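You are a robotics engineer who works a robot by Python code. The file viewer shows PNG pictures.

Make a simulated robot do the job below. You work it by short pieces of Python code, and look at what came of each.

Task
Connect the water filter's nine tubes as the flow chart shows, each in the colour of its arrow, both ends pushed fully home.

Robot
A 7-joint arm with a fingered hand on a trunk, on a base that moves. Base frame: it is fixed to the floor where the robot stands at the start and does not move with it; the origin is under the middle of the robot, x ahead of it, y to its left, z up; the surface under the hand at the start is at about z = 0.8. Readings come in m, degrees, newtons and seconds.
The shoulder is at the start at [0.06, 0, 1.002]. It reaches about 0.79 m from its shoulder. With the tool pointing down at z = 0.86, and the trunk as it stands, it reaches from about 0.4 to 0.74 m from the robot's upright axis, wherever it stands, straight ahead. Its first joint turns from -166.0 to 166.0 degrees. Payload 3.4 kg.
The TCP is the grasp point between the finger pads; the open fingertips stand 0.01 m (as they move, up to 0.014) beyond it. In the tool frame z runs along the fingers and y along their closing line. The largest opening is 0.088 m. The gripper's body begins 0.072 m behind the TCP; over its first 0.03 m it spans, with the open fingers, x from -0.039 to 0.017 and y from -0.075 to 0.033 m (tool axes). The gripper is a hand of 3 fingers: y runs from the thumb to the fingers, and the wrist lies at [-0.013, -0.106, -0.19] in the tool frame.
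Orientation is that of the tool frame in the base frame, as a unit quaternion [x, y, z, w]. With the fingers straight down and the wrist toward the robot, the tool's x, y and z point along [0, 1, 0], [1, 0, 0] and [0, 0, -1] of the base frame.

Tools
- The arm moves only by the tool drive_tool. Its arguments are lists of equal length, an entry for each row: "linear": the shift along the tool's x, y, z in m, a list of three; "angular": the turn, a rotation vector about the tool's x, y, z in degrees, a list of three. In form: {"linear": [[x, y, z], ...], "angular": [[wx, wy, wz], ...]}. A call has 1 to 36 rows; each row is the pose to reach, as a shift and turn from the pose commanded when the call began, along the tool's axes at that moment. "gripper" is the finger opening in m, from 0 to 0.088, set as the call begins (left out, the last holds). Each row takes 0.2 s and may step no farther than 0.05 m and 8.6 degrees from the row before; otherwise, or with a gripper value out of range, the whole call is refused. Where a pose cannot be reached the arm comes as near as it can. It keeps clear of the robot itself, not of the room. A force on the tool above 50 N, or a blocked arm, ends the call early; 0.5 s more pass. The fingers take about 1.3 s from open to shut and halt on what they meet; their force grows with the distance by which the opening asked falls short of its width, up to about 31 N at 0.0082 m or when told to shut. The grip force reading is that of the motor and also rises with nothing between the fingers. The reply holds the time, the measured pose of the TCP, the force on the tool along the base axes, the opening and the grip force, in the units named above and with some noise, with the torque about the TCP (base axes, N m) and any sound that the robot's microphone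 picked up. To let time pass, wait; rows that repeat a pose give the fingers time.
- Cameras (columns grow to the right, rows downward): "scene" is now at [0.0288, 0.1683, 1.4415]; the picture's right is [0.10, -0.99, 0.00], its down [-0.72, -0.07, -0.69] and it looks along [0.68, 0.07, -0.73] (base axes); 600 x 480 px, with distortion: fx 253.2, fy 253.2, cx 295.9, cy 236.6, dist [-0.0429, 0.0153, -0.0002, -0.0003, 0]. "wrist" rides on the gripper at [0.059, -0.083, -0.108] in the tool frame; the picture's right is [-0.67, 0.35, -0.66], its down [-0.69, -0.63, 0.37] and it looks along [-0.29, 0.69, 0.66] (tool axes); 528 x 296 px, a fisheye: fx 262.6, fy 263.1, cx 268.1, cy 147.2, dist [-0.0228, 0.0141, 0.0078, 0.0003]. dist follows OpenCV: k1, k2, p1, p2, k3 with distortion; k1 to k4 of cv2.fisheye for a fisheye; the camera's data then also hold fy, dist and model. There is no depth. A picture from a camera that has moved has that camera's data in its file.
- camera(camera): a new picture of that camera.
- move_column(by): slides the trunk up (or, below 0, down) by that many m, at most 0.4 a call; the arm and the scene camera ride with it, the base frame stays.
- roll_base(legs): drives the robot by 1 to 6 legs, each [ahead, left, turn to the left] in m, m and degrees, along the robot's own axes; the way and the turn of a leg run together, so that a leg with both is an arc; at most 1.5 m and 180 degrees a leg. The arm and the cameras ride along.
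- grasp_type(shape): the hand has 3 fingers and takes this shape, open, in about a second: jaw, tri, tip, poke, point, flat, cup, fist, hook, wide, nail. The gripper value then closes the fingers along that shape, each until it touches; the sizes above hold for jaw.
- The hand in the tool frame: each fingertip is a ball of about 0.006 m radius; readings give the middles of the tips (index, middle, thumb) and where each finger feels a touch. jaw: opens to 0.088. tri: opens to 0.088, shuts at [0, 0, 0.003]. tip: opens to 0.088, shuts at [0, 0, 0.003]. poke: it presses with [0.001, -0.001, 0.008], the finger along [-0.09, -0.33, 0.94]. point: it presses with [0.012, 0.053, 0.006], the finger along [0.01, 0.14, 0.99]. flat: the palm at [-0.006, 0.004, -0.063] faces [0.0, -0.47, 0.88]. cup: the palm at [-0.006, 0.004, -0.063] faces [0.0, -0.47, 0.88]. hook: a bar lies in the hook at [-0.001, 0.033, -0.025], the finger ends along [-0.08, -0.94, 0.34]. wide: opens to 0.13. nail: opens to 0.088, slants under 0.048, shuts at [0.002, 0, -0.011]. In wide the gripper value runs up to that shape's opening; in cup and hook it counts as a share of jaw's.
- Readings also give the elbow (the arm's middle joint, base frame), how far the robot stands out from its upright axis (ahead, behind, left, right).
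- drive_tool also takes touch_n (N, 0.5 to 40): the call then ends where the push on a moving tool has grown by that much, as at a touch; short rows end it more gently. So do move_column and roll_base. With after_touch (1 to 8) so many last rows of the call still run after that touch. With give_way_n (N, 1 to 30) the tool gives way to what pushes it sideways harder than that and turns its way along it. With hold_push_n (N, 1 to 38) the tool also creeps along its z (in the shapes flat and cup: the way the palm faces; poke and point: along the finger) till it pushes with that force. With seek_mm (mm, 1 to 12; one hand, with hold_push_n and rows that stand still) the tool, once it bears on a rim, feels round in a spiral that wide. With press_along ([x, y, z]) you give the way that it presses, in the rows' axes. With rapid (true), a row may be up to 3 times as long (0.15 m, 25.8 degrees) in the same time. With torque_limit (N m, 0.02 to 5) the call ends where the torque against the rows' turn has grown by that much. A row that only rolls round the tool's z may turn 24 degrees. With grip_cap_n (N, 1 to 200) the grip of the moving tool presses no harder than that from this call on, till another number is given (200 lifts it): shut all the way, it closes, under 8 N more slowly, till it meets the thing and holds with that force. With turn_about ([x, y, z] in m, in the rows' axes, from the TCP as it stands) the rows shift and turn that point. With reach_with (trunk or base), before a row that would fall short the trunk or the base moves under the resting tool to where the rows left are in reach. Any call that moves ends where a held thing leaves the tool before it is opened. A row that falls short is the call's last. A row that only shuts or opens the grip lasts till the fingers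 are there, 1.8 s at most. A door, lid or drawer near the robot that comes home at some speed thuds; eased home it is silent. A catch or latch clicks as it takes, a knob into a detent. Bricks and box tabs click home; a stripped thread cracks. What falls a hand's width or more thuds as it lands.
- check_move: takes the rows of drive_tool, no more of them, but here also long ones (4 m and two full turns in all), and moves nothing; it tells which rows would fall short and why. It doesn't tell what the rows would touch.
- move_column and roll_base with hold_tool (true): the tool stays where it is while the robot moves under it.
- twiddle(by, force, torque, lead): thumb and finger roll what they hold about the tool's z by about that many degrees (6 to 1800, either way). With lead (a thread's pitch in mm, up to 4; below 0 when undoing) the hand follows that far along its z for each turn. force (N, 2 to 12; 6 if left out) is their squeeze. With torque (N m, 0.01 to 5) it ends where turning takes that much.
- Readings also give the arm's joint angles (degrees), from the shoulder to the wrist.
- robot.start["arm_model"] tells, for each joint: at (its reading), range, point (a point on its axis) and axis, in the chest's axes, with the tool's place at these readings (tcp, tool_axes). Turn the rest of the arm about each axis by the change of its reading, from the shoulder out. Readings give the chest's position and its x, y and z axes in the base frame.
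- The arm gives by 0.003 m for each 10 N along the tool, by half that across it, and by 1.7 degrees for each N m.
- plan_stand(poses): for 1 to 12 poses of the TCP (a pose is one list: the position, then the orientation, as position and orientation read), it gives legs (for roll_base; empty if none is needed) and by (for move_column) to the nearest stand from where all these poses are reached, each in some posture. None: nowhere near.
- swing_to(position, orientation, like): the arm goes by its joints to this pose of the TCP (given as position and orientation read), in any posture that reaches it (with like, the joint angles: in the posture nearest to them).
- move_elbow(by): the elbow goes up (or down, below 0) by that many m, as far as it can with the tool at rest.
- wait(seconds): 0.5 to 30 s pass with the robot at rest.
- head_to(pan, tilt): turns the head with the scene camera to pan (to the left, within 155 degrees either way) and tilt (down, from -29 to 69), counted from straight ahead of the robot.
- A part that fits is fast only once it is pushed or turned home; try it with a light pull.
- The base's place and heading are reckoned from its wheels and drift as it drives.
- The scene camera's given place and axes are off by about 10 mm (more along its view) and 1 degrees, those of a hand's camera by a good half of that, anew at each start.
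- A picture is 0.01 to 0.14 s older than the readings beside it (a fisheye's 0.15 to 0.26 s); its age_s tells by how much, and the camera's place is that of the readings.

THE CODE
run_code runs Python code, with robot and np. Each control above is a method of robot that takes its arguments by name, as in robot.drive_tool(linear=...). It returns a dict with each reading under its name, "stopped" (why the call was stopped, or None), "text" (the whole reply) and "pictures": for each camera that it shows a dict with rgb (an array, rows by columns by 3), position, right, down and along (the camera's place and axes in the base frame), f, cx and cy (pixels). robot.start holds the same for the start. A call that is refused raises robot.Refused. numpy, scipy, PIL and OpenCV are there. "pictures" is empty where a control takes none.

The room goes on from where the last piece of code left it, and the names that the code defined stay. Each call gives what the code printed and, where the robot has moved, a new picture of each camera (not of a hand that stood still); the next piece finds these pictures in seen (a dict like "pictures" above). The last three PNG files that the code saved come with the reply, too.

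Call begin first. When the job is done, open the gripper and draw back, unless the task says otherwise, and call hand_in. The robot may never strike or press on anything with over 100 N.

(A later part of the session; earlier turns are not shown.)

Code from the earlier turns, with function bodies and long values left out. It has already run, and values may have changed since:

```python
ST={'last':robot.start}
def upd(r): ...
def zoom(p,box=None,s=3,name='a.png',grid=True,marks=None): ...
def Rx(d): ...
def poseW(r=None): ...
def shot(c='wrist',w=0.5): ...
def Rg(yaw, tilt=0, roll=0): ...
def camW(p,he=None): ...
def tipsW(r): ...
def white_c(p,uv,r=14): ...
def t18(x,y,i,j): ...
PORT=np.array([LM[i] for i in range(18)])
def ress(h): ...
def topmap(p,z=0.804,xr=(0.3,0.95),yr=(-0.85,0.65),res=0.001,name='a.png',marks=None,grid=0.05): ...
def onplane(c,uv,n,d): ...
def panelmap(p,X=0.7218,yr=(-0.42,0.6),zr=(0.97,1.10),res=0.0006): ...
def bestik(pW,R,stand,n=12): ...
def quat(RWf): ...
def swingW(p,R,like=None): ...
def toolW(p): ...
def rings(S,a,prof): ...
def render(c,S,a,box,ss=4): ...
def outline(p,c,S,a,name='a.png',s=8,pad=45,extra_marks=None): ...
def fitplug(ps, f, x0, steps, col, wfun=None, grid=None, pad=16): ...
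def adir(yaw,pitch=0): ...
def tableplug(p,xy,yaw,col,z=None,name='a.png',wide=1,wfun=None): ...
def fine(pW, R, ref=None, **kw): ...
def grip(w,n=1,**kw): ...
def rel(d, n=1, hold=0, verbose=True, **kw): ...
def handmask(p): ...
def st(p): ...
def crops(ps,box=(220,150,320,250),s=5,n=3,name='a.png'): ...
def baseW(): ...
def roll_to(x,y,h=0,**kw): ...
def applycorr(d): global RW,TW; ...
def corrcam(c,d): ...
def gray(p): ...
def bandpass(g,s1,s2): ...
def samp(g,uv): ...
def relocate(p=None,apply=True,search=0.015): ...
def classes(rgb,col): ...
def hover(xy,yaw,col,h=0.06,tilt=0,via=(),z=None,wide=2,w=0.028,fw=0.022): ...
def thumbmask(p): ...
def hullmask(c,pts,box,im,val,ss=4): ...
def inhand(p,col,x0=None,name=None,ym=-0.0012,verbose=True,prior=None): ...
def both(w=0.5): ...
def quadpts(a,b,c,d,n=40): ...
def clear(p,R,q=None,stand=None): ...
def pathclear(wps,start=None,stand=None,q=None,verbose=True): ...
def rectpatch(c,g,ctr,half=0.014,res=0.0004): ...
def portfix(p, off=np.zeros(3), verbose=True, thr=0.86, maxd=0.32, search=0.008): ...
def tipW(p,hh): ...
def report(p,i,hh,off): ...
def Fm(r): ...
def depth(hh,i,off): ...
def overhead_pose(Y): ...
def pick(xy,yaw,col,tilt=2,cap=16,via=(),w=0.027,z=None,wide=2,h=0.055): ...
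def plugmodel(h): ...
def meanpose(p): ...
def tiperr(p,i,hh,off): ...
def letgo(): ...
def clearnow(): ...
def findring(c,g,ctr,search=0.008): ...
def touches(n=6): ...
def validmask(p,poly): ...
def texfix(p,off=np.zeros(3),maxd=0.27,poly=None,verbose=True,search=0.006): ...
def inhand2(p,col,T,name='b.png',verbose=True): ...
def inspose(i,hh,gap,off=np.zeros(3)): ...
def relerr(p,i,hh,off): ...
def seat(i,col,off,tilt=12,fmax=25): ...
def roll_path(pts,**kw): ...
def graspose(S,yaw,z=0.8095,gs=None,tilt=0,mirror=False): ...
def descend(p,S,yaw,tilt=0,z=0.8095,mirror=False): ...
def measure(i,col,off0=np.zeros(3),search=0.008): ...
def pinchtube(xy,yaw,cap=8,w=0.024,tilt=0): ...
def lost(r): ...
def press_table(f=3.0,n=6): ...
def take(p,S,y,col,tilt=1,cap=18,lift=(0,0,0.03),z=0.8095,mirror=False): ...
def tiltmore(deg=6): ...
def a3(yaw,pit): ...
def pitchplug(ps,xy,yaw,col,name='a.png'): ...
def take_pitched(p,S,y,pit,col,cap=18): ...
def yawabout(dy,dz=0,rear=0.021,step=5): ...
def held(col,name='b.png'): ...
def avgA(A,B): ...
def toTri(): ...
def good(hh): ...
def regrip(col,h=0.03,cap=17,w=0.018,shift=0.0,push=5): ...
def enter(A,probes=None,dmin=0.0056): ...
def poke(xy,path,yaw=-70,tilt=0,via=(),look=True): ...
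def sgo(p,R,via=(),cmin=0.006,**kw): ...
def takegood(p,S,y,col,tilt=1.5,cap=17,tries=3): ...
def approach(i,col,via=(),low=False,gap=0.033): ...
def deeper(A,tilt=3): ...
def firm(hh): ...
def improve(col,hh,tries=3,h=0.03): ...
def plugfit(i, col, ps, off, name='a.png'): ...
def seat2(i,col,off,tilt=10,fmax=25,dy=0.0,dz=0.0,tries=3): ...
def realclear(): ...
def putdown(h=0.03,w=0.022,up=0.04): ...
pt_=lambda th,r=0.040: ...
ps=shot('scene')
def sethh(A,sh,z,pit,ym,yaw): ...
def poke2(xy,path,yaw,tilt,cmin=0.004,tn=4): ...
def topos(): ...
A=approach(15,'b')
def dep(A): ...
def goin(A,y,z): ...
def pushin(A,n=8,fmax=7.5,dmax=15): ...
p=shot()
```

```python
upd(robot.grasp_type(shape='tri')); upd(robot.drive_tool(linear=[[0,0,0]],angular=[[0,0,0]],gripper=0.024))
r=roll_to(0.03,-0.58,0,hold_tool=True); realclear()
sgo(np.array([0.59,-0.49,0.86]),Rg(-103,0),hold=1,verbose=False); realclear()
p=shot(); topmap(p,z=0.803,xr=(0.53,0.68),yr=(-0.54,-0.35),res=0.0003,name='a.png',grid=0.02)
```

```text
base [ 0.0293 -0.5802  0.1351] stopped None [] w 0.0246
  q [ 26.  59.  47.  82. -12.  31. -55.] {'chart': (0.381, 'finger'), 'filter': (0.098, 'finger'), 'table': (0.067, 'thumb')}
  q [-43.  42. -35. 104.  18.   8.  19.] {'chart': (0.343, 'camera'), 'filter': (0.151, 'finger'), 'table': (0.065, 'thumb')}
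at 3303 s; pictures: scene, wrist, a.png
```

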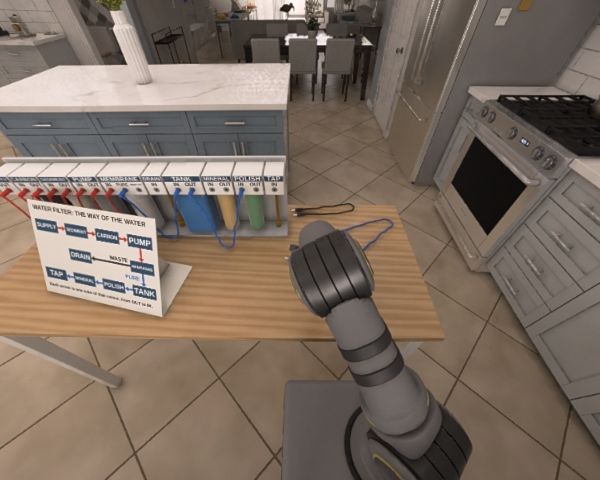

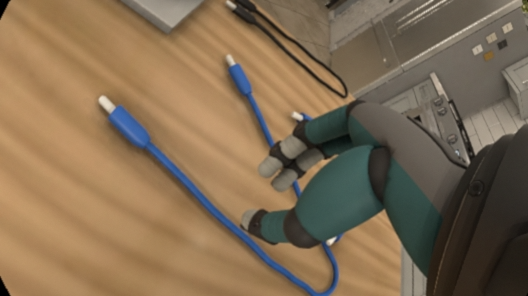

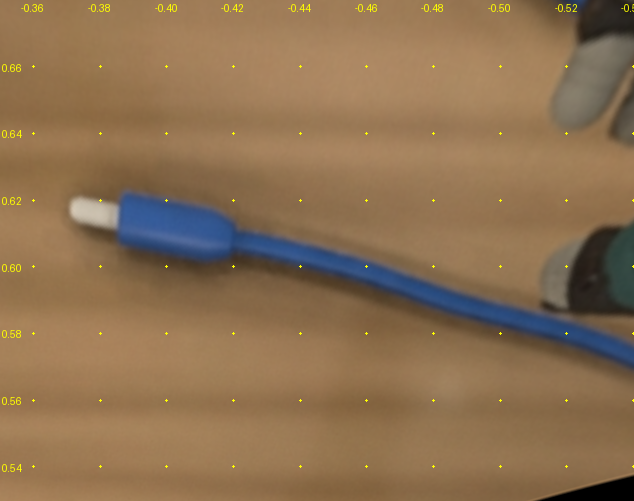

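```python
r=pinchtube((0.593,-0.475),-106,cap=8,w=0.02)
p1=shot(); rel([0,0,0.025],3); p2=shot()
crops([p1,p2],box=(100,60,320,260),s=3,name='a.png',n=2)
```

```text
clear {'chart': (np.float64(0.329), 'camera', [0.59, -0.48, 0.83]), 'filter': (np.float64(0.122), 'finger', [0.59, -0.48, 0.81]), 'table': (np.float64(0.014), 'thumb', [0.59, -0.48, 0.81])} ik err 0.000 margin 47 [-46.  53. -36.  99.  21.   6.  25.]
t=3306.1 W=[ 0.5942 -0.4749  0.8095] F=[ 0.2 -0.2  1. ] w=0.0220 ff=0.1 ['touch: [[0.0061, 0.0159, 0.01], [-0.0105, 0.0143, 0.0101], -]', "stopped in row 6: the force on the tool changed by as much as was asked; the commanded pose now lies on the row's line, as far along as the tool got"]
t=3307.9 p=[ 0.7388 -0.2102  0.8106] F=[0.9, -0.7, 2.3] w=0.0001 ff=8.2 q=[-45.6, 52.8, -35.6, 98.8, 21.1, 6.7, 25.0] stopped=None [[0.0092, 0.0015, 0.0045], [-0.0062, 0.0021, 0.0051], [0.0005, -0.0099, 0.0041]] ['mean force: [1.3, -0.41, 4.28]', 'touch: [-, [-0.0082, 0.0004, 0.0116], -]', "joints allow a turn about the tool's z of: [90.0, -130.0]"]
t=3309.3 W=[ 0.594  -0.4744  0.8296] F=[ 0.5  0.7 -0.6] w=0.0001 ff=7.9 []
t=3311.2 W=[ 0.5938 -0.4754  0.8554] F=[ 0.4 -0.3 -0.6] w=0.0001 ff=7.4 []
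at 3312 s; pictures: scene, wrist, a.png
```

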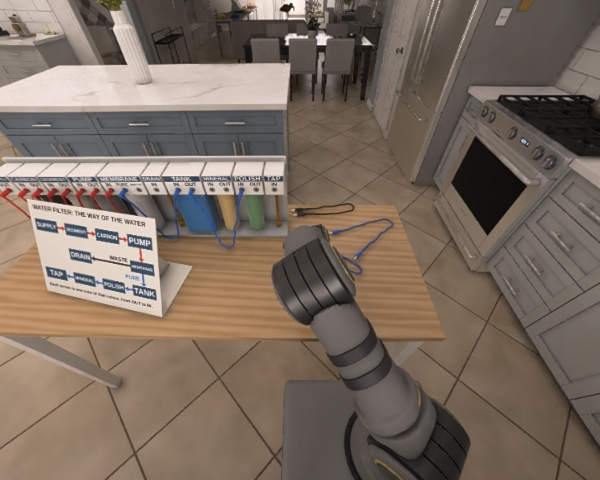

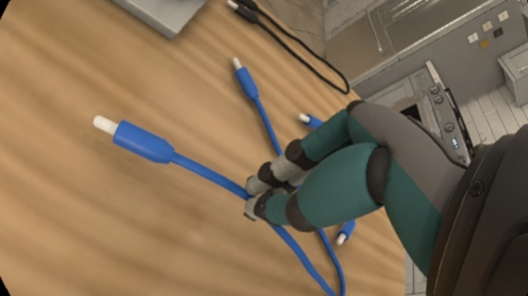

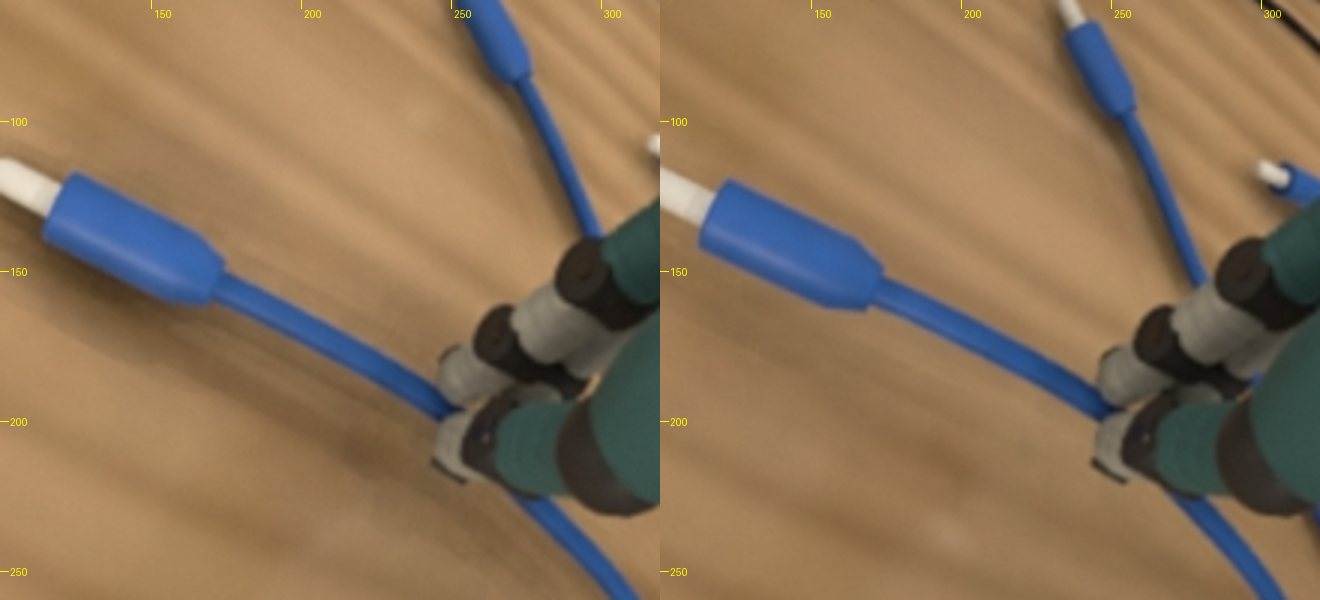

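```python
rel([-0.025,0,-0.03],4,verbose=False); rel([0,0,-0.017],5,touch_n=2.0)
grip(0.03,2); rel([0,0,0.06],3,verbose=False)
sgo(np.array([0.66,-0.52,0.90]),Rg(-40,0),hold=1,verbose=False); realclear()
r=roll_to(0.085,-0.60,0,hold_tool=True); realclear()
sgo(np.array([0.70,-0.52,0.89]),Rg(-40,0),hold=1,verbose=False); realclear()
p=shot(); topmap(p,z=0.804,xr=(0.55,0.78),yr=(-0.62,-0.36),res=0.0003,name='a.png',grid=0.02)
```

```text
t=3315.1 W=[ 0.5687 -0.4748  0.8118] F=[-0.4 -0.2 -0.4] w=0.0001 ff=8.2 ["stopped in row 5: the force on the tool changed by as much as was asked; the commanded pose now lies on the row's line, as far along as the tool got"]
t=3316.7 p=[ 0.7157 -0.2191  0.8117] F=[0.4, -0.7, 0.4] w=0.0269 ff=0.0 q=[-48.8, 49.6, -36.4, 105.7, 20.9, 3.6, 25.6] stopped=None [[0.0066, 0.0211, 0.0043], [-0.0071, 0.0211, 0.0041], [0.0001, -0.0219, 0.0034]] ['mean force: [0.15, 0.05, 0.21]', "joints allow a turn about the tool's z of: [110.0, -150.0]"]
  q [ 25.  58.  38.  67.  -1.  40. -58.] {'chart': (0.461, 'finger'), 'filter': (0.12, 'finger'), 'table': (0.106, 'thumb')}
base [ 0.0853 -0.6002 -0.0447] stopped None [] w 0.0269
  q [ 31.  48.  42.  89.   2.  29. -58.] {'chart': (0.462, 'finger'), 'filter': (0.121, 'finger'), 'table': (0.106, 'thumb')}
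  q [ 25.  55.  38.  75.  -0.  34. -57.] {'chart': (0.474, 'finger'), 'filter': (0.114, 'finger'), 'table': (0.095, 'thumb')}
at 3324 s; pictures: scene, wrist, a.png
```

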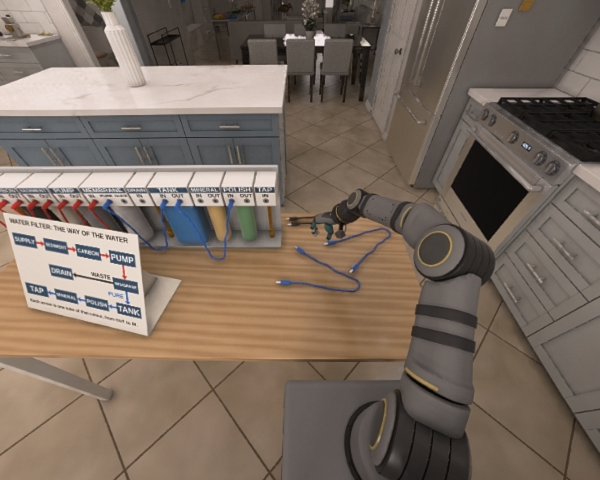

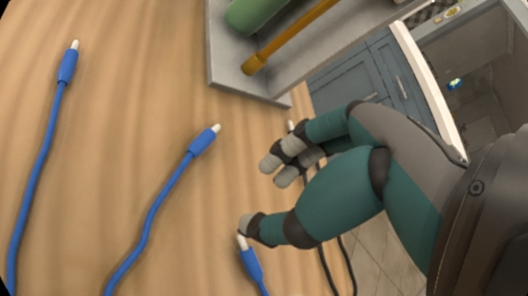

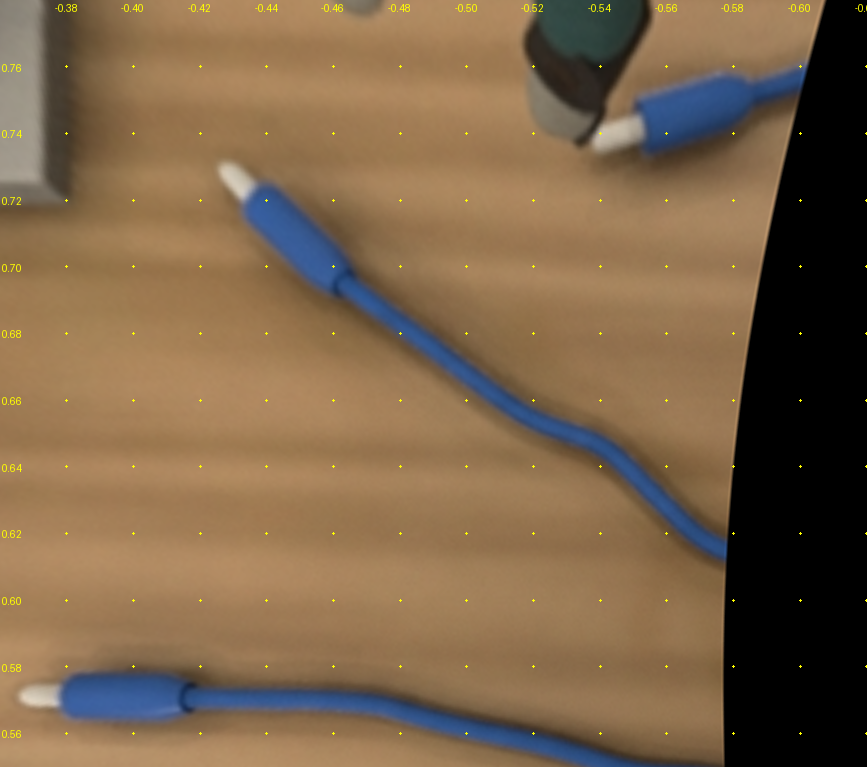

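```python
pa=poke2((0.696,-0.488),[(0.665,-0.465),(0.63,-0.445)],yaw=-30,tilt=0,cmin=0.008)
```

```text
clear {'chart': (np.float64(0.407), 'finger', [0.63, -0.45, 0.81]), 'filter': (np.float64(0.058), 'finger', [0.67, -0.47, 0.81]), 'table': (np.float64(0.014), 'thumb', [0.63, -0.45, 0.81])} ik err 0.000 margin 48 [ 23.  60.  40.  90.  -2.  20. -63.]
t=3330.3 W=[ 0.6972 -0.4923  0.8089] F=[ 1.1 -0.3 -0.7] w=0.0002 ff=0.1 ["stopped in row 6: the force on the tool changed by as much as was asked; the commanded pose now lies on the row's line, as far along as the tool got"]
at 3339 s; pictures: scene, wrist, b.png, a.png
```

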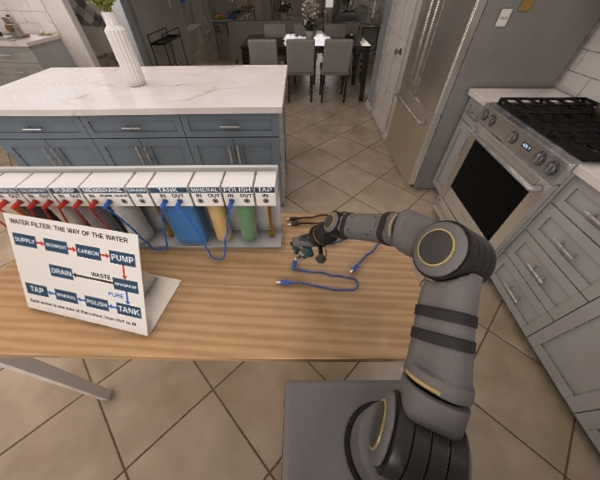

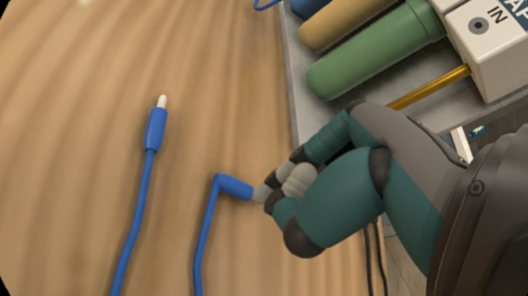

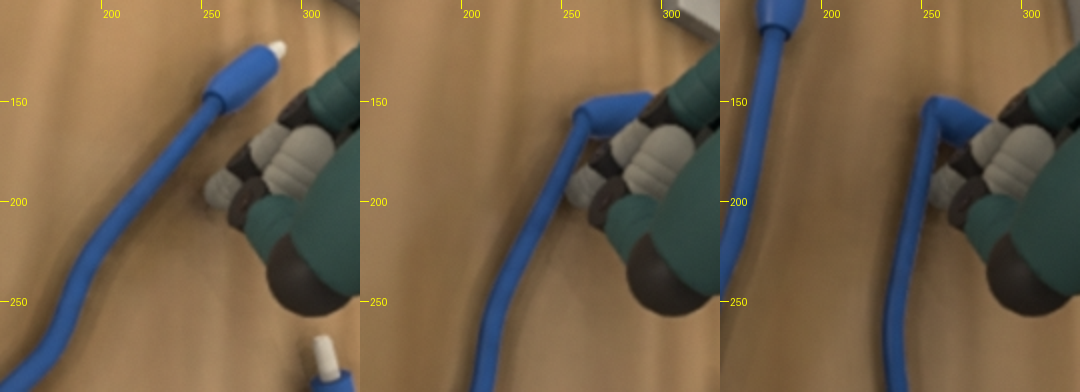

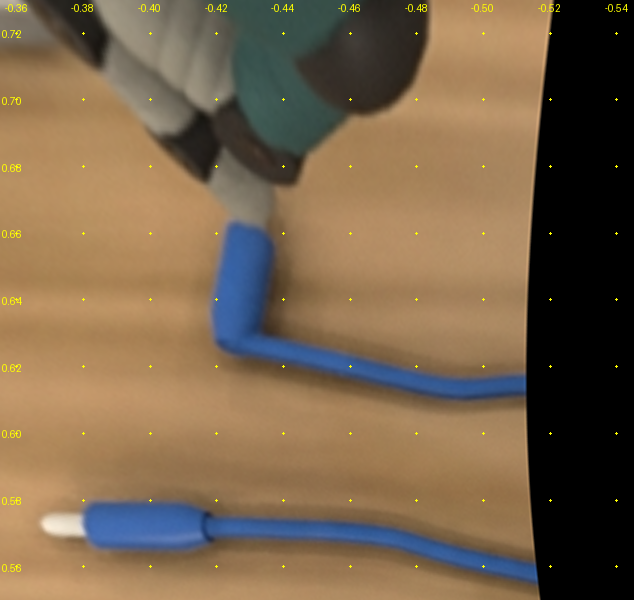

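```python
upd(robot.grasp_type(shape='tri'))
p,S,y=hover((0.659,-0.431),-10,'b',h=0.045,tilt=1.5,w=0.023); realclear()
hh=take(p,S,y,'b',tilt=1.5,cap=17)
hh=improve('b',hh); realclear()
```

```text
t=3341.0 p=[ 0.7925 -0.1408  0.8551] F=[1.4, 1.0, -0.2] w=0.0269 ff=3.9 q=[17.3, 67.4, 45.2, 64.3, -6.4, 47.3, -76.1] stopped=None err mm [-0.4  1.   0.6] deg 0.4 ["joints allow a turn about the tool's z of: [160.0, -20.0]"]
plug [ 0.6559 -0.4312  0.8063] yaw -8.4 loss 353.0
  q [ 17.  67.  45.  64.  -6.  47. -76.] {'chart': (0.389, 'finger'), 'filter': (0.047, 'finger'), 'table': (0.061, 'thumb')}
{'chart': (0.391, 'finger'), 'filter': (0.06, 'finger'), 'table': (0.015, 'thumb')}
  lateral err [-1.9 -1.1] h 0.0147
t=3345.0 W=[ 0.6436 -0.4312  0.8101] F=[-0.1 -0.3 -0.3] w=0.0234 ff=0.0 ["stopped in row 6: the force on the tool changed by as much as was asked; the commanded pose now lies on the row's line, as far along as the tool got"]
  on table z 0.8102 Fz 2.9 [[0.0112, 0.0179, 0.0091], None, [0.003, -0.0207, 0.0097]]
  t=3351.4 w=0.0076 ff=16.8 ti
  in hand: shoulder -14.2 z 3.5 pitch 3.3 kink -112 | touch y -1.6 z 2.8 yaw -3.0 pitch 1.7 tip [-30.1   0.    4.3] loss 14
  grip good
  on table z 0.8104 Fz 3.5 [[0.0105, 0.0144, 0.0098], None, [0.0029, -0.0203, 0.0099]]
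  closed w 0.0101 [[0.0079, 0.0096, 0.0031], [-0.0084, 0.0112, 0.0038], [0.0002, -0.0111, 0.0016]]
  t=3364.6 w=0.0095 ff=17.0 ti
  in hand: shoulder -12.0 z 3.5 pitch 3.9 kink -112 | touch y -0.3 z 2.5 yaw -3.7 pitch -2.4 tip [-27.9   1.5   4. ] loss 11
  grip good
  q [ 20.  66.  46.  74.  -6.  41. -78.] {'chart': (0.384, 'finger'), 'filter': (0.066, 'finger'), 'table': (0.043, 'thumb')}
at 3365 s; pictures: scene, wrist, a.png, b.png
```

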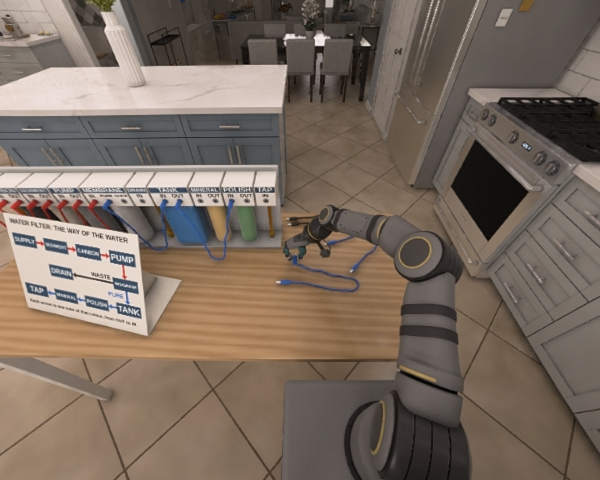

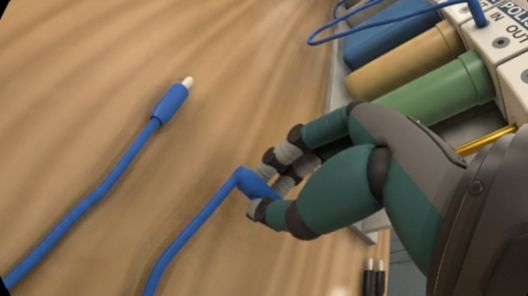

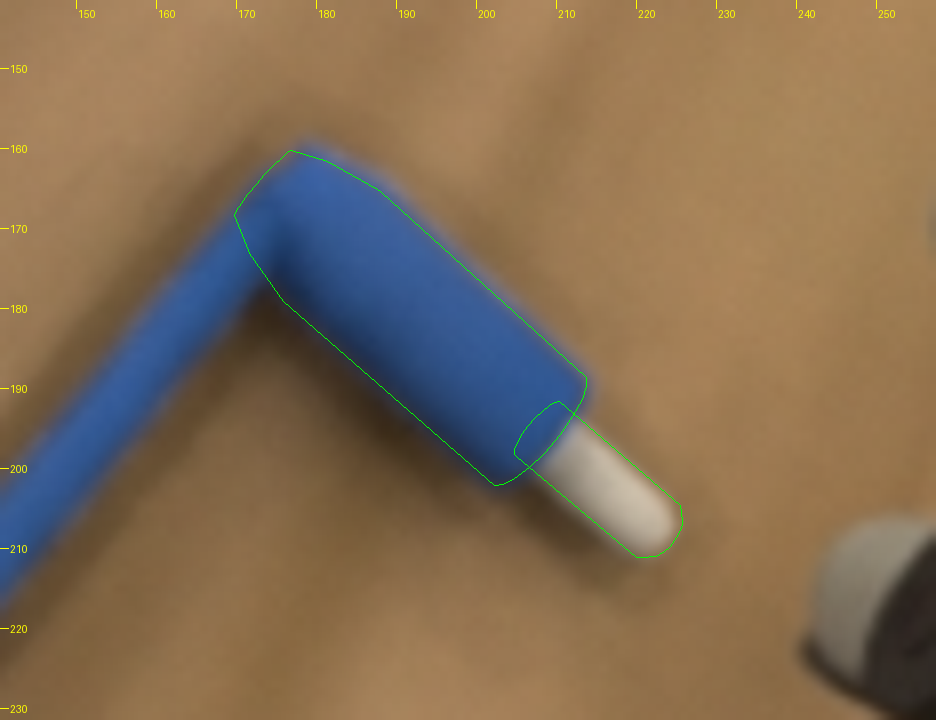

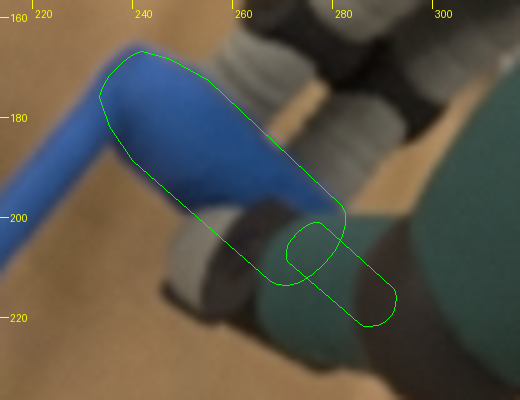

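```python
via=[(np.array([0.63,-0.46,0.90]),Rg(-5,1)),(np.array([0.59,-0.52,1.05]),Rg(0,0)),(np.array([0.56,-0.52,1.18]),Rg(0,0))]
sgo(np.array([0.55,-0.50,1.285]),Rg(0,0),via=via,step=0.01,hold=1,verbose=False); realclear()
upd(robot.wait(seconds=2))
hh=held('b'); ps=shot('scene'); zoom(ps,(200,100,420,380),s=3,name='a.png')
```

```text
NOT OK [ 0.55  -0.5    1.285] would fall short: row 7 (row 7: joint 6 at its end (1 is at the shoulder); short by 0.007 m and 0.0 degrees; no clear posture reaches the last pose from here; it does with the base 0.1 m ahead and 0.0 to the left; it does with the tool turned by [28.0, 11.0, 0.0] degrees about the base axes; with reach_with the robot looks for a place from which the rows are in reach)
fingertips at the last pose, as now bent (base frame): [[0.697, -0.241, 1.283], [0.71, -0.235, 1.283], [0.712, -0.257, 1.284]]
Traceback (most recent call last):
  File "code316", line 2, in <module>
    sgo(np.array([0.55,-0.50,1.285]),Rg(0,0),via=via,step=0.01,hold=1,verbose=False); realclear()
    ~~~^^^^^^^^^^^^^^^^^^^^^^^^^^^^^^^^^^^^^^^^^^^^^^^^^^^^^^^^^^^^^^^^^^^^^^^^^^^^^
  File "code179", line 6, in sgo
    if not okW(p,R,via): raise RuntimeError('unreachable')
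                         ^^^^^^^^^^^^^^^^^^^^^^^^^^^^^^^^^
RuntimeError: unreachable
at 3365 s; pictures: scene, wrist
```

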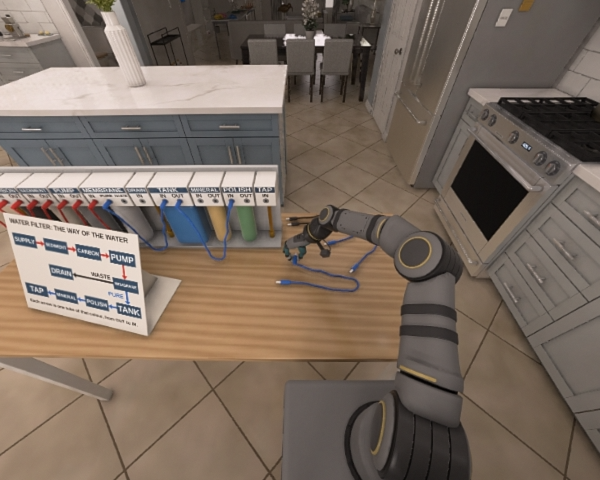

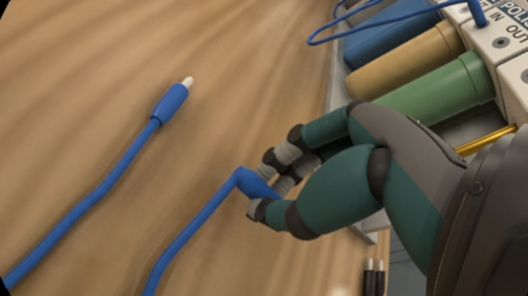

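```python
sgo(np.array([0.52,-0.49,1.275]),Rg(0,0),via=via,step=0.01,hold=1,verbose=False); realclear()
upd(robot.wait(seconds=2))
hh=held('b'); ps=shot('scene'); zoom(ps,(200,100,420,380),s=3,name='a.png')
```

```text
Traceback (most recent call last):
  File "code317", line 1, in <module>
    sgo(np.array([0.52,-0.49,1.275]),Rg(0,0),via=via,step=0.01,hold=1,verbose=False); realclear()
    ~~~^^^^^^^^^^^^^^^^^^^^^^^^^^^^^^^^^^^^^^^^^^^^^^^^^^^^^^^^^^^^^^^^^^^^^^^^^^^^^
  File "code179", line 7, in sgo
    return goW(p,R,via,**kw)
  File "code9", line 9, in goW
    return go(None if p is None else w2b(p),None if R is None else RW@R,via=[(w2b(a),RW@b) for a,b in via],**kw)
  File "code4", line 24, in go
    if len(lin)>36: raise ValueError('too many rows %d'%len(lin))
                    ^^^^^^^^^^^^^^^^^^^^^^^^^^^^^^^^^^^^^^^^^^^^^
ValueError: too many rows 51
at 3365 s; pictures: scene, wrist
```

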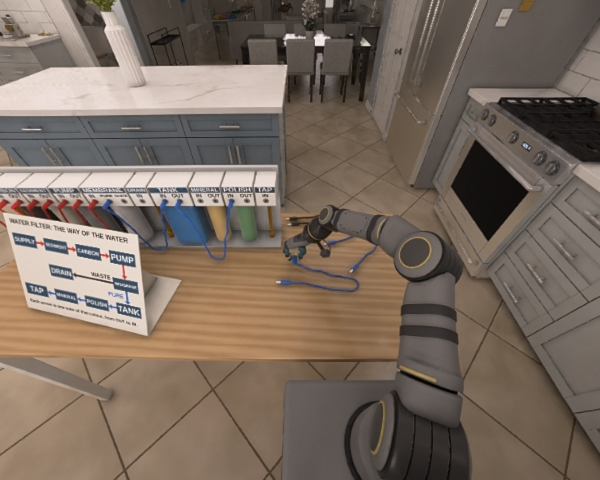

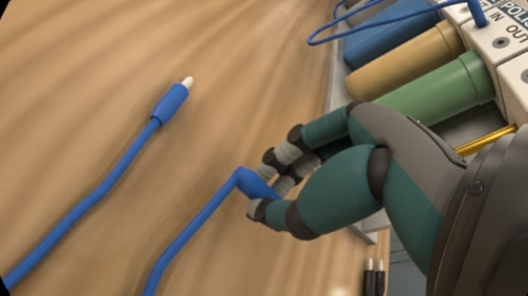

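```python
sgo(*via[1],via=via[:1],step=0.01,hold=1,verbose=False)
sgo(np.array([0.52,-0.49,1.275]),Rg(0,0),via=via[2:],step=0.01,hold=1,verbose=False); realclear()
upd(robot.wait(seconds=2))
hh=held('b'); ps=shot('scene'); zoom(ps,(200,100,420,380),s=3,name='a.png')
```

```text
q [ 36.  26.  64.  50.  11. 102. -64.] {'chart': (0.463, 'finger'), 'filter': (0.29, 'tip'), 'table': (0.433, 'forearm')}
  t=3380.8 w=0.0079 ff=16.9 ti
  in hand: shoulder -13.6 z 3.0 pitch -1.6 kink -98 | touch y -1.3 z 2.6 yaw 0.8 pitch 2.4 tip [-29.6  -1.7   2.2] loss 61
at 3381 s; pictures: scene, wrist, b.png, a.png
```

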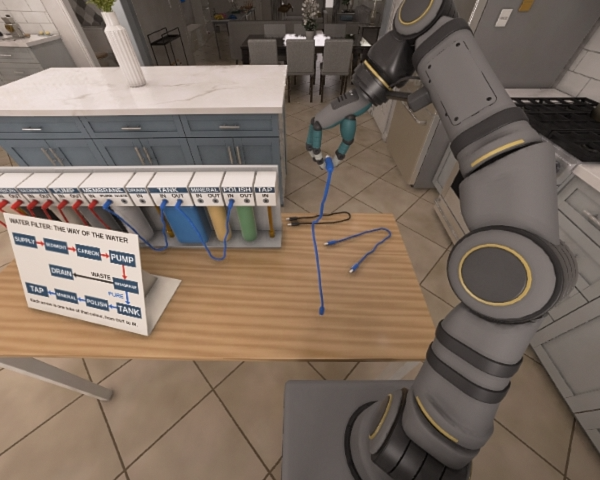

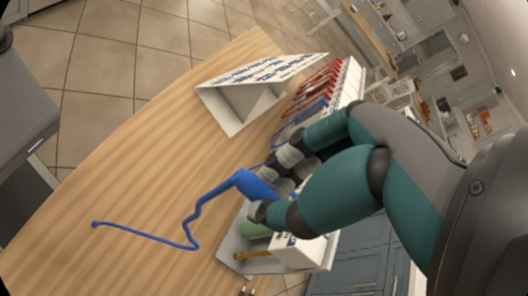

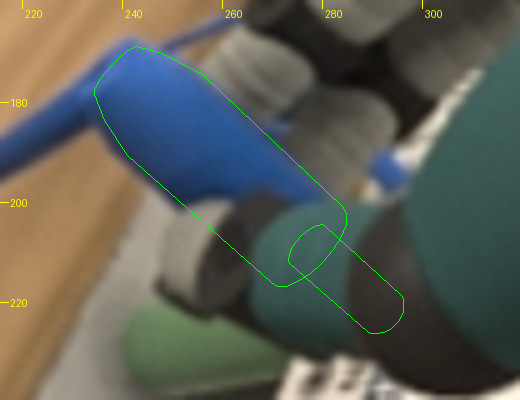

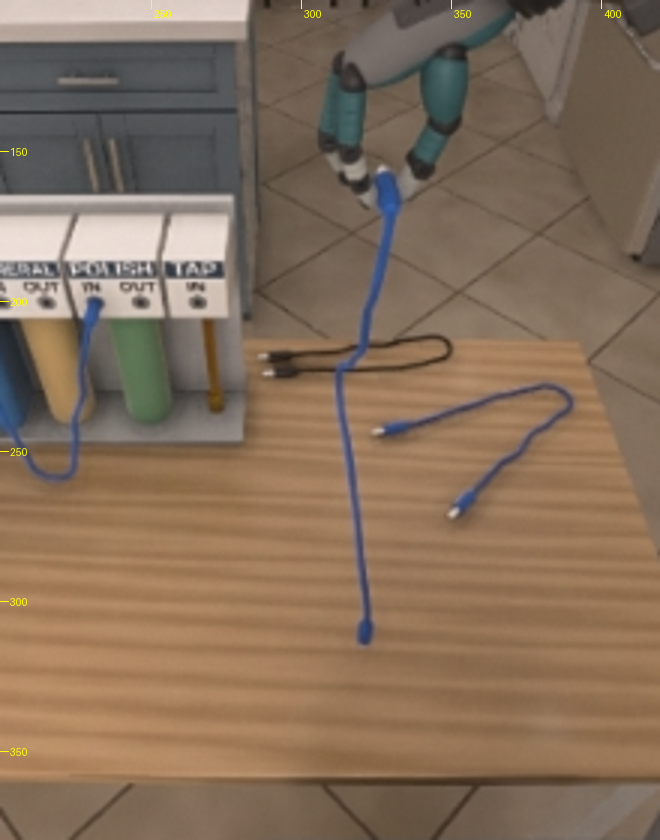

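```python
sgo(np.array([0.52,-0.52,1.275]),Rg(0,0),step=0.01,hold=1,verbose=False)
r=roll_to(0.085,-0.49,0,hold_tool=True); realclear()
r=roll_to(0.145,-0.485,0,touch_n=8); realclear(); p=relocate(); print(poseW()[0])
ims=[p]
for P in ([0.575,-0.50,1.22],[0.575,-0.42,1.185],[0.585,-0.35,1.14],[0.61,-0.31,1.10]):
    sgo(np.array(P),Rg(0,0),step=0.008,hold=1,verbose=False)
    ims.append(shot('scene')); realclear()
crops(ims,box=(240,120,400,350),s=2,name='a.png',n=5)
```

```text
base [ 0.0842 -0.5143  0.0787] stopped None ['touch: [[0.0065, 0.006, 0.0028], [-0.0072, 0.006, 0.0015], [-0.0003, -0.0075, 0.002]]', 'cut short: leg 1'] w 0.0079
  q [ 41.  33.  61.  38.   8. 115. -73.] {'chart': (0.485, 'finger'), 'filter': (0.297, 'tip'), 'table': (0.417, 'forearm')}
base [ 0.1434 -0.4841  0.1276] stopped None ['touch: [[0.0064, 0.0058, 0.0037], [-0.0082, 0.0062, 0.0013], [0.0004, -0.0077, 0.0019]]'] w 0.008
  q [ 41.  33.  61.  38.   8. 115. -72.] {'chart': (0.459, 'finger'), 'filter': (0.25, 'tip'), 'table': (0.354, 'upper')}
relocate [ 0.0008 -0.0005 -0.1006] scores [0.96 0.93 0.96 0.96 0.97 0.95 0.93 0.93 0.91 0.85 0.85 0.  ]
base [ 0.1433 -0.4848  0.027 ]
[ 0.5824 -0.4879  1.2765]
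  q [ 59.  25.  64.  64.  15. 102. -84.] {'chart': (0.443, 'finger'), 'filter': (0.218, 'tip'), 'table': (0.368, 'upper')}
  q [ 59.  18.  67.  78.  21.  90. -83.] {'chart': (0.361, 'finger'), 'filter': (0.175, 'tip'), 'table': (0.393, 'thumb')}
  q [ 47.  21.  66.  85.  17.  76. -78.] {'chart': (0.278, 'finger'), 'filter': (0.135, 'tip'), 'table': (0.346, 'thumb')}
  q [ 34.  29.  61.  83.  10.  69. -72.] {'chart': (0.229, 'finger'), 'filter': (0.101, 'tip'), 'table': (0.304, 'thumb')}
at 3406 s; pictures: scene, wrist, a.png
```

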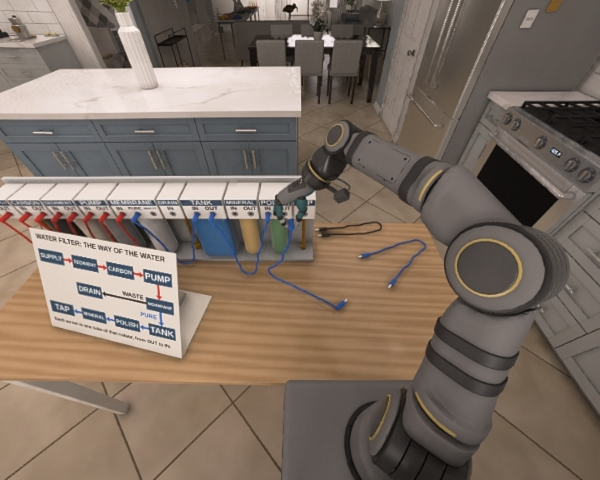

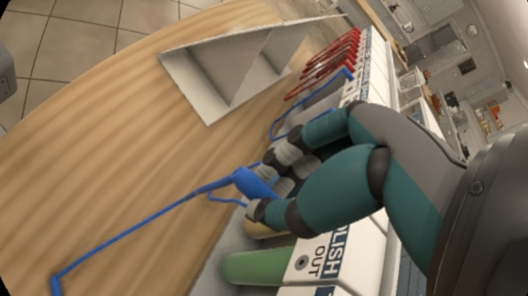

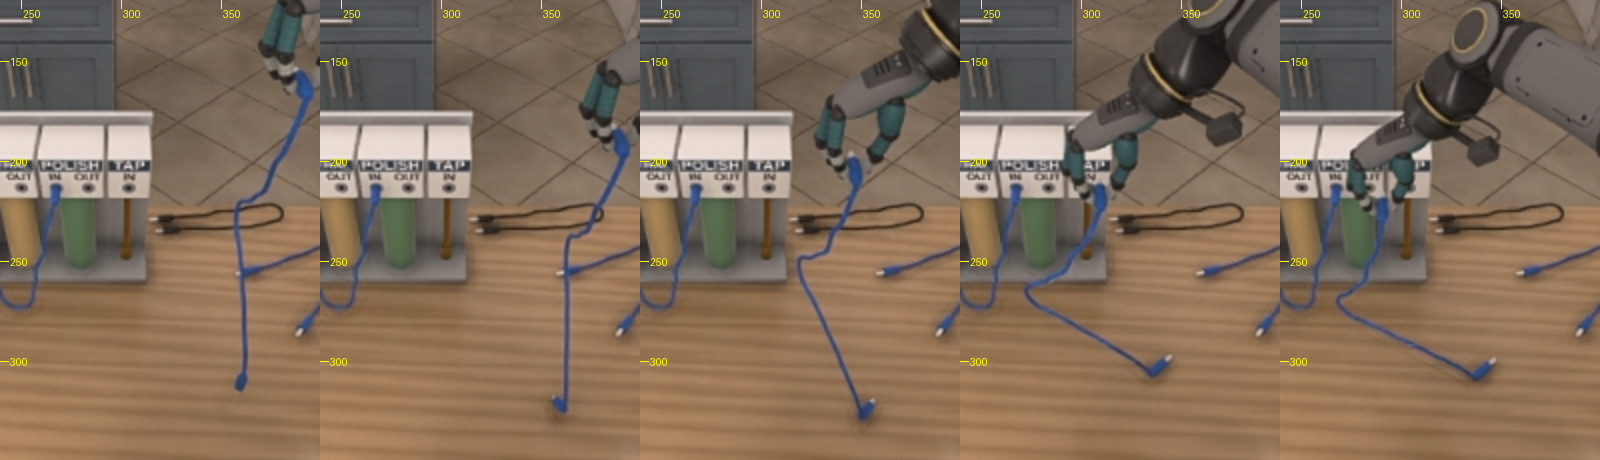

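```python
A=approach(16,'b')
print(A['off'],A['hh'],ST['last']['width'])
```

```text
clear {'chart': (np.float64(0.219), 'finger', [0.66, -0.29, 1.03]), 'filter': (np.float64(0.043), 'palm', [0.66, -0.29, 1.03]), 'table': (np.float64(0.232), 'thumb', [0.66, -0.29, 1.03])} ik err 0.000 margin 43 [ 22.  44.  53.  74.   1.  63. -72.]
  texfix mm [-0.7 -3.   1.1] n 2384 rms 0.47
  ring mm [-0.7 -2.5  1.1] 0.96
  in hand: shoulder -11.8 z 2.9 pitch 0.2 kink -88 | touch y -1.3 z 2.9 yaw -0.1 pitch -0.7 tip [-27.8  -1.3   2.7] loss 31
[-0.0007 -0.0025  0.0011] {'S': array([-0.0118, -0.0013,  0.0027]), 'a': array([-1.    ,  0.0024,  0.0006]), 'x': array([ -0.0118,   0.0029,   0.1982, -87.6193]), 'loss': np.float64(31.149578094482422)} 0.0084
at 3412 s; pictures: scene, wrist, b.png, a.png
```

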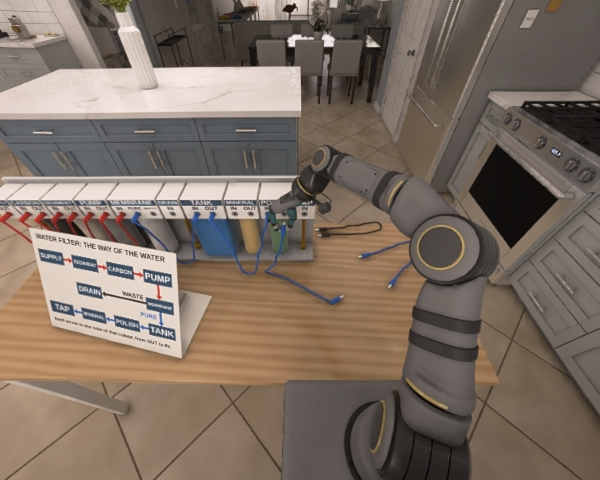

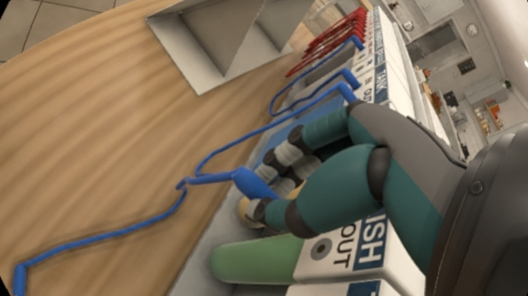

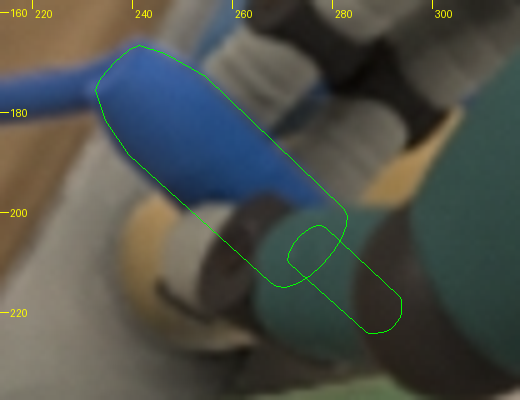

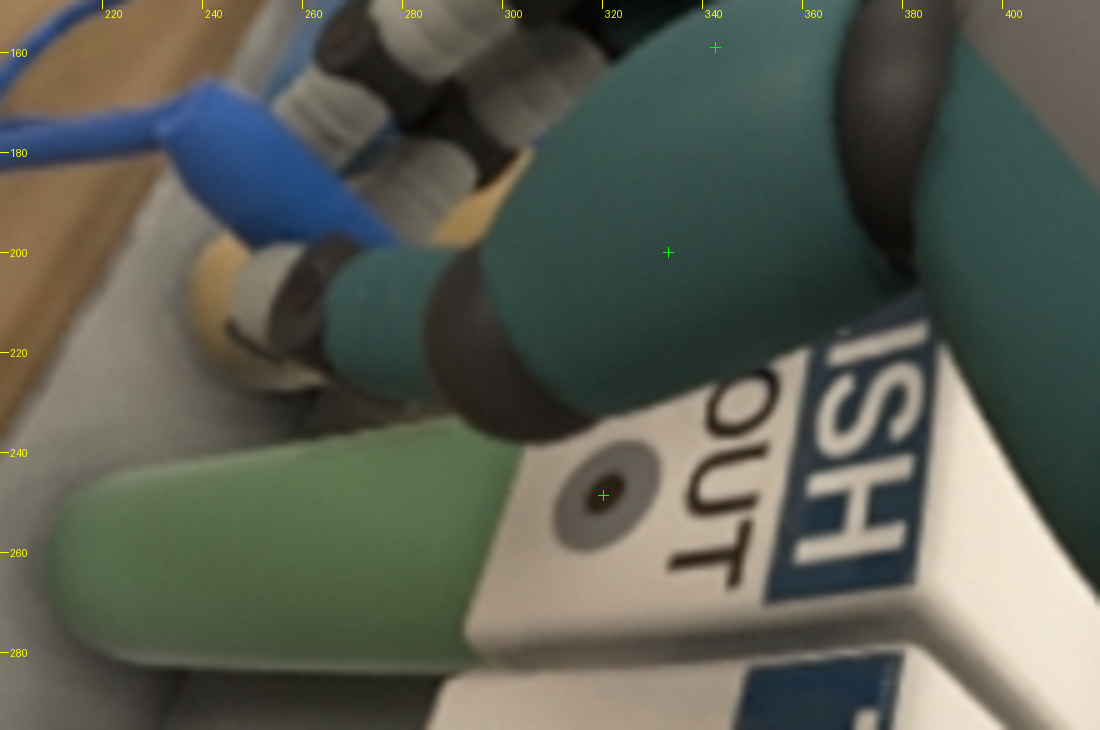

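```python
def pinz(A,z=-0.0005):
    ray=PORT[A['i']]-camW(A['p'])['position']; A['off']=A['off']+ray*(z-A['off'][2])/ray[2]; print('  off',(A['off']*1000).round(1))
pinz(A)
PR2=[np.array(x)/1000 for x in ([-1.0,1.5],[-2.8,1.0],[0.8,2.2],[-1,3.6],[-0.8,-0.6],[1.5,-0.3],[0,-2.6],[-2.6,-1.2],[1.8,3.9],[-2.6,3.5])]
ok=enter(A,probes=PR2[:6],dmin=0.005); print(ok)
```

```text
off [ 1.  -1.2 -0.5]
  at gap [[-6.0, 2.8, -2.3], [-5.9, 2.8, -2.2]]
  probe [-1.   1.5] tip-port [3.  0.9 1.3] [-1.2  0.2  0.1] touch w 0.0077
  probe [-2.8  1. ] tip-port [ 2.4 -0.1  1.1] [-1.3  0.2  0.1] touch w 0.0075
  probe [0.8 2.2] tip-port [2.2 2.6 2.4] [-0.9  0.5  0.1] touch w 0.0089
  probe [-1.   3.6] tip-port [1.9 1.7 2.4] [-0.9  0.4 -0.2] touch w 0.0080
  probe [-0.8 -0.6] tip-port [ 5.8  2.  -1.9] [-0.4 -0.2 -0.1] touch w 0.0073
    6.2 [-3.  -0.2 -0.1] ;    8.2 [-4.1  0.7  0.4] ;    8.5 [-4.4  0.2  0.3] ;    10.7 [-4.2  0.4  0.8] ;    11.8 [-6.   0.2  0.1] ;    12.1 [-7.3 -0.6 -0.5] ;
  final tip-port [11.8  2.3 -0.3] w 0.0082
True
at 3440 s; pictures: scene, wrist, c.png
```

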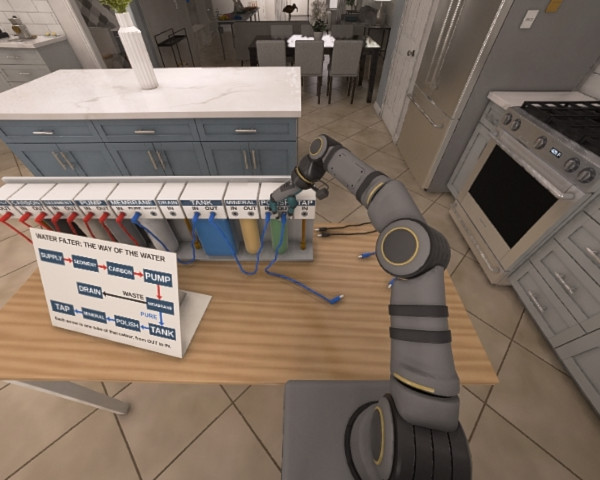

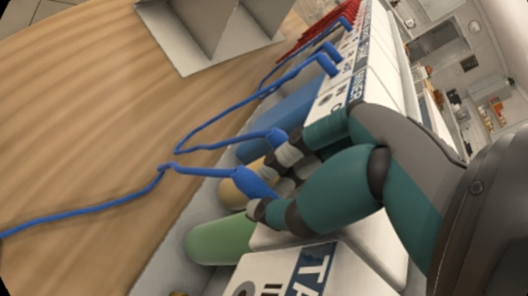

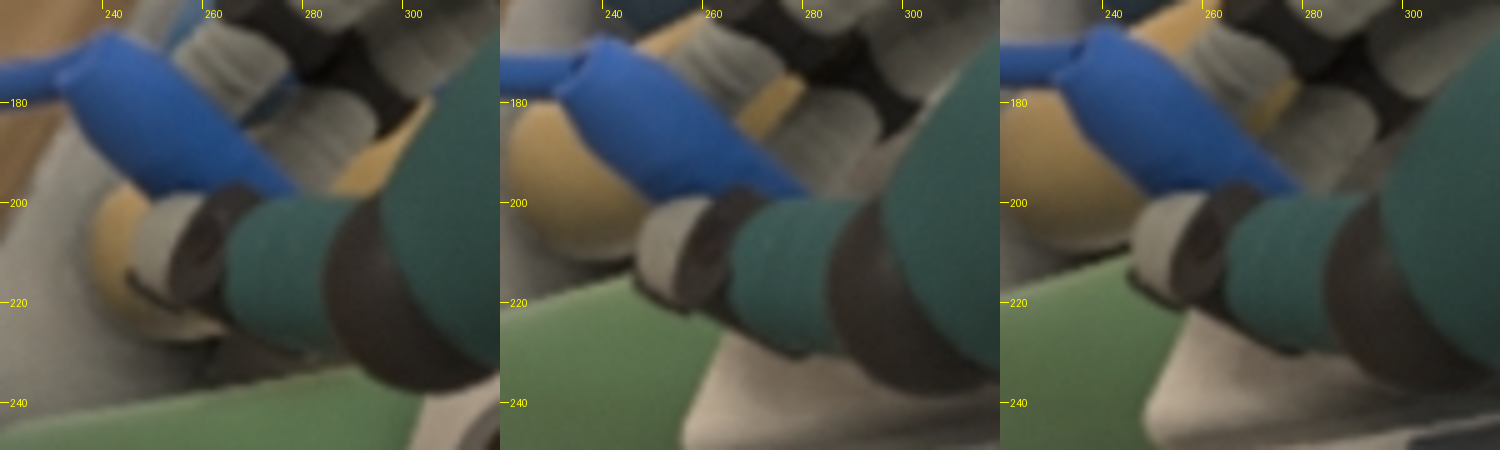

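```python
letgo()
p=shot(); zoom(p,(150,150,330,296),s=5,name='a.png')
res=seat2(16,'b',A['off'],dy=0.0005,dz=0.0003,fmax=25)
```

```text
tips [[1.9, 1.1, 3.2], [-3.1, -4.1, 2.5]]
  texfix mm [ 2.1 -0.8 -0.8] n 2003 rms 0.27
  to axis [ -0.5   7.  -19.5]
  contact at [-53.1   4.9   1.4] touch
1.6:3/-0/-0  1.9:5/-0/-0  2.8:7/0/-0  3.1:9/-1/-0  3.3:11/-0/-0  2.1:13/-0/-0  2.4:15/-0/-0  4.0:18/-0/-1  4.4:20/-1/-1  3.8:22/-1/-1  6.5:20/-0/0  6.7:21/-1/-0  6.3:23/-0/-0  6.7:26/-1/1  
  F [-25.6  -1.4   0.6] no snap
at 3487 s; pictures: scene, wrist, a.png, c.png
```

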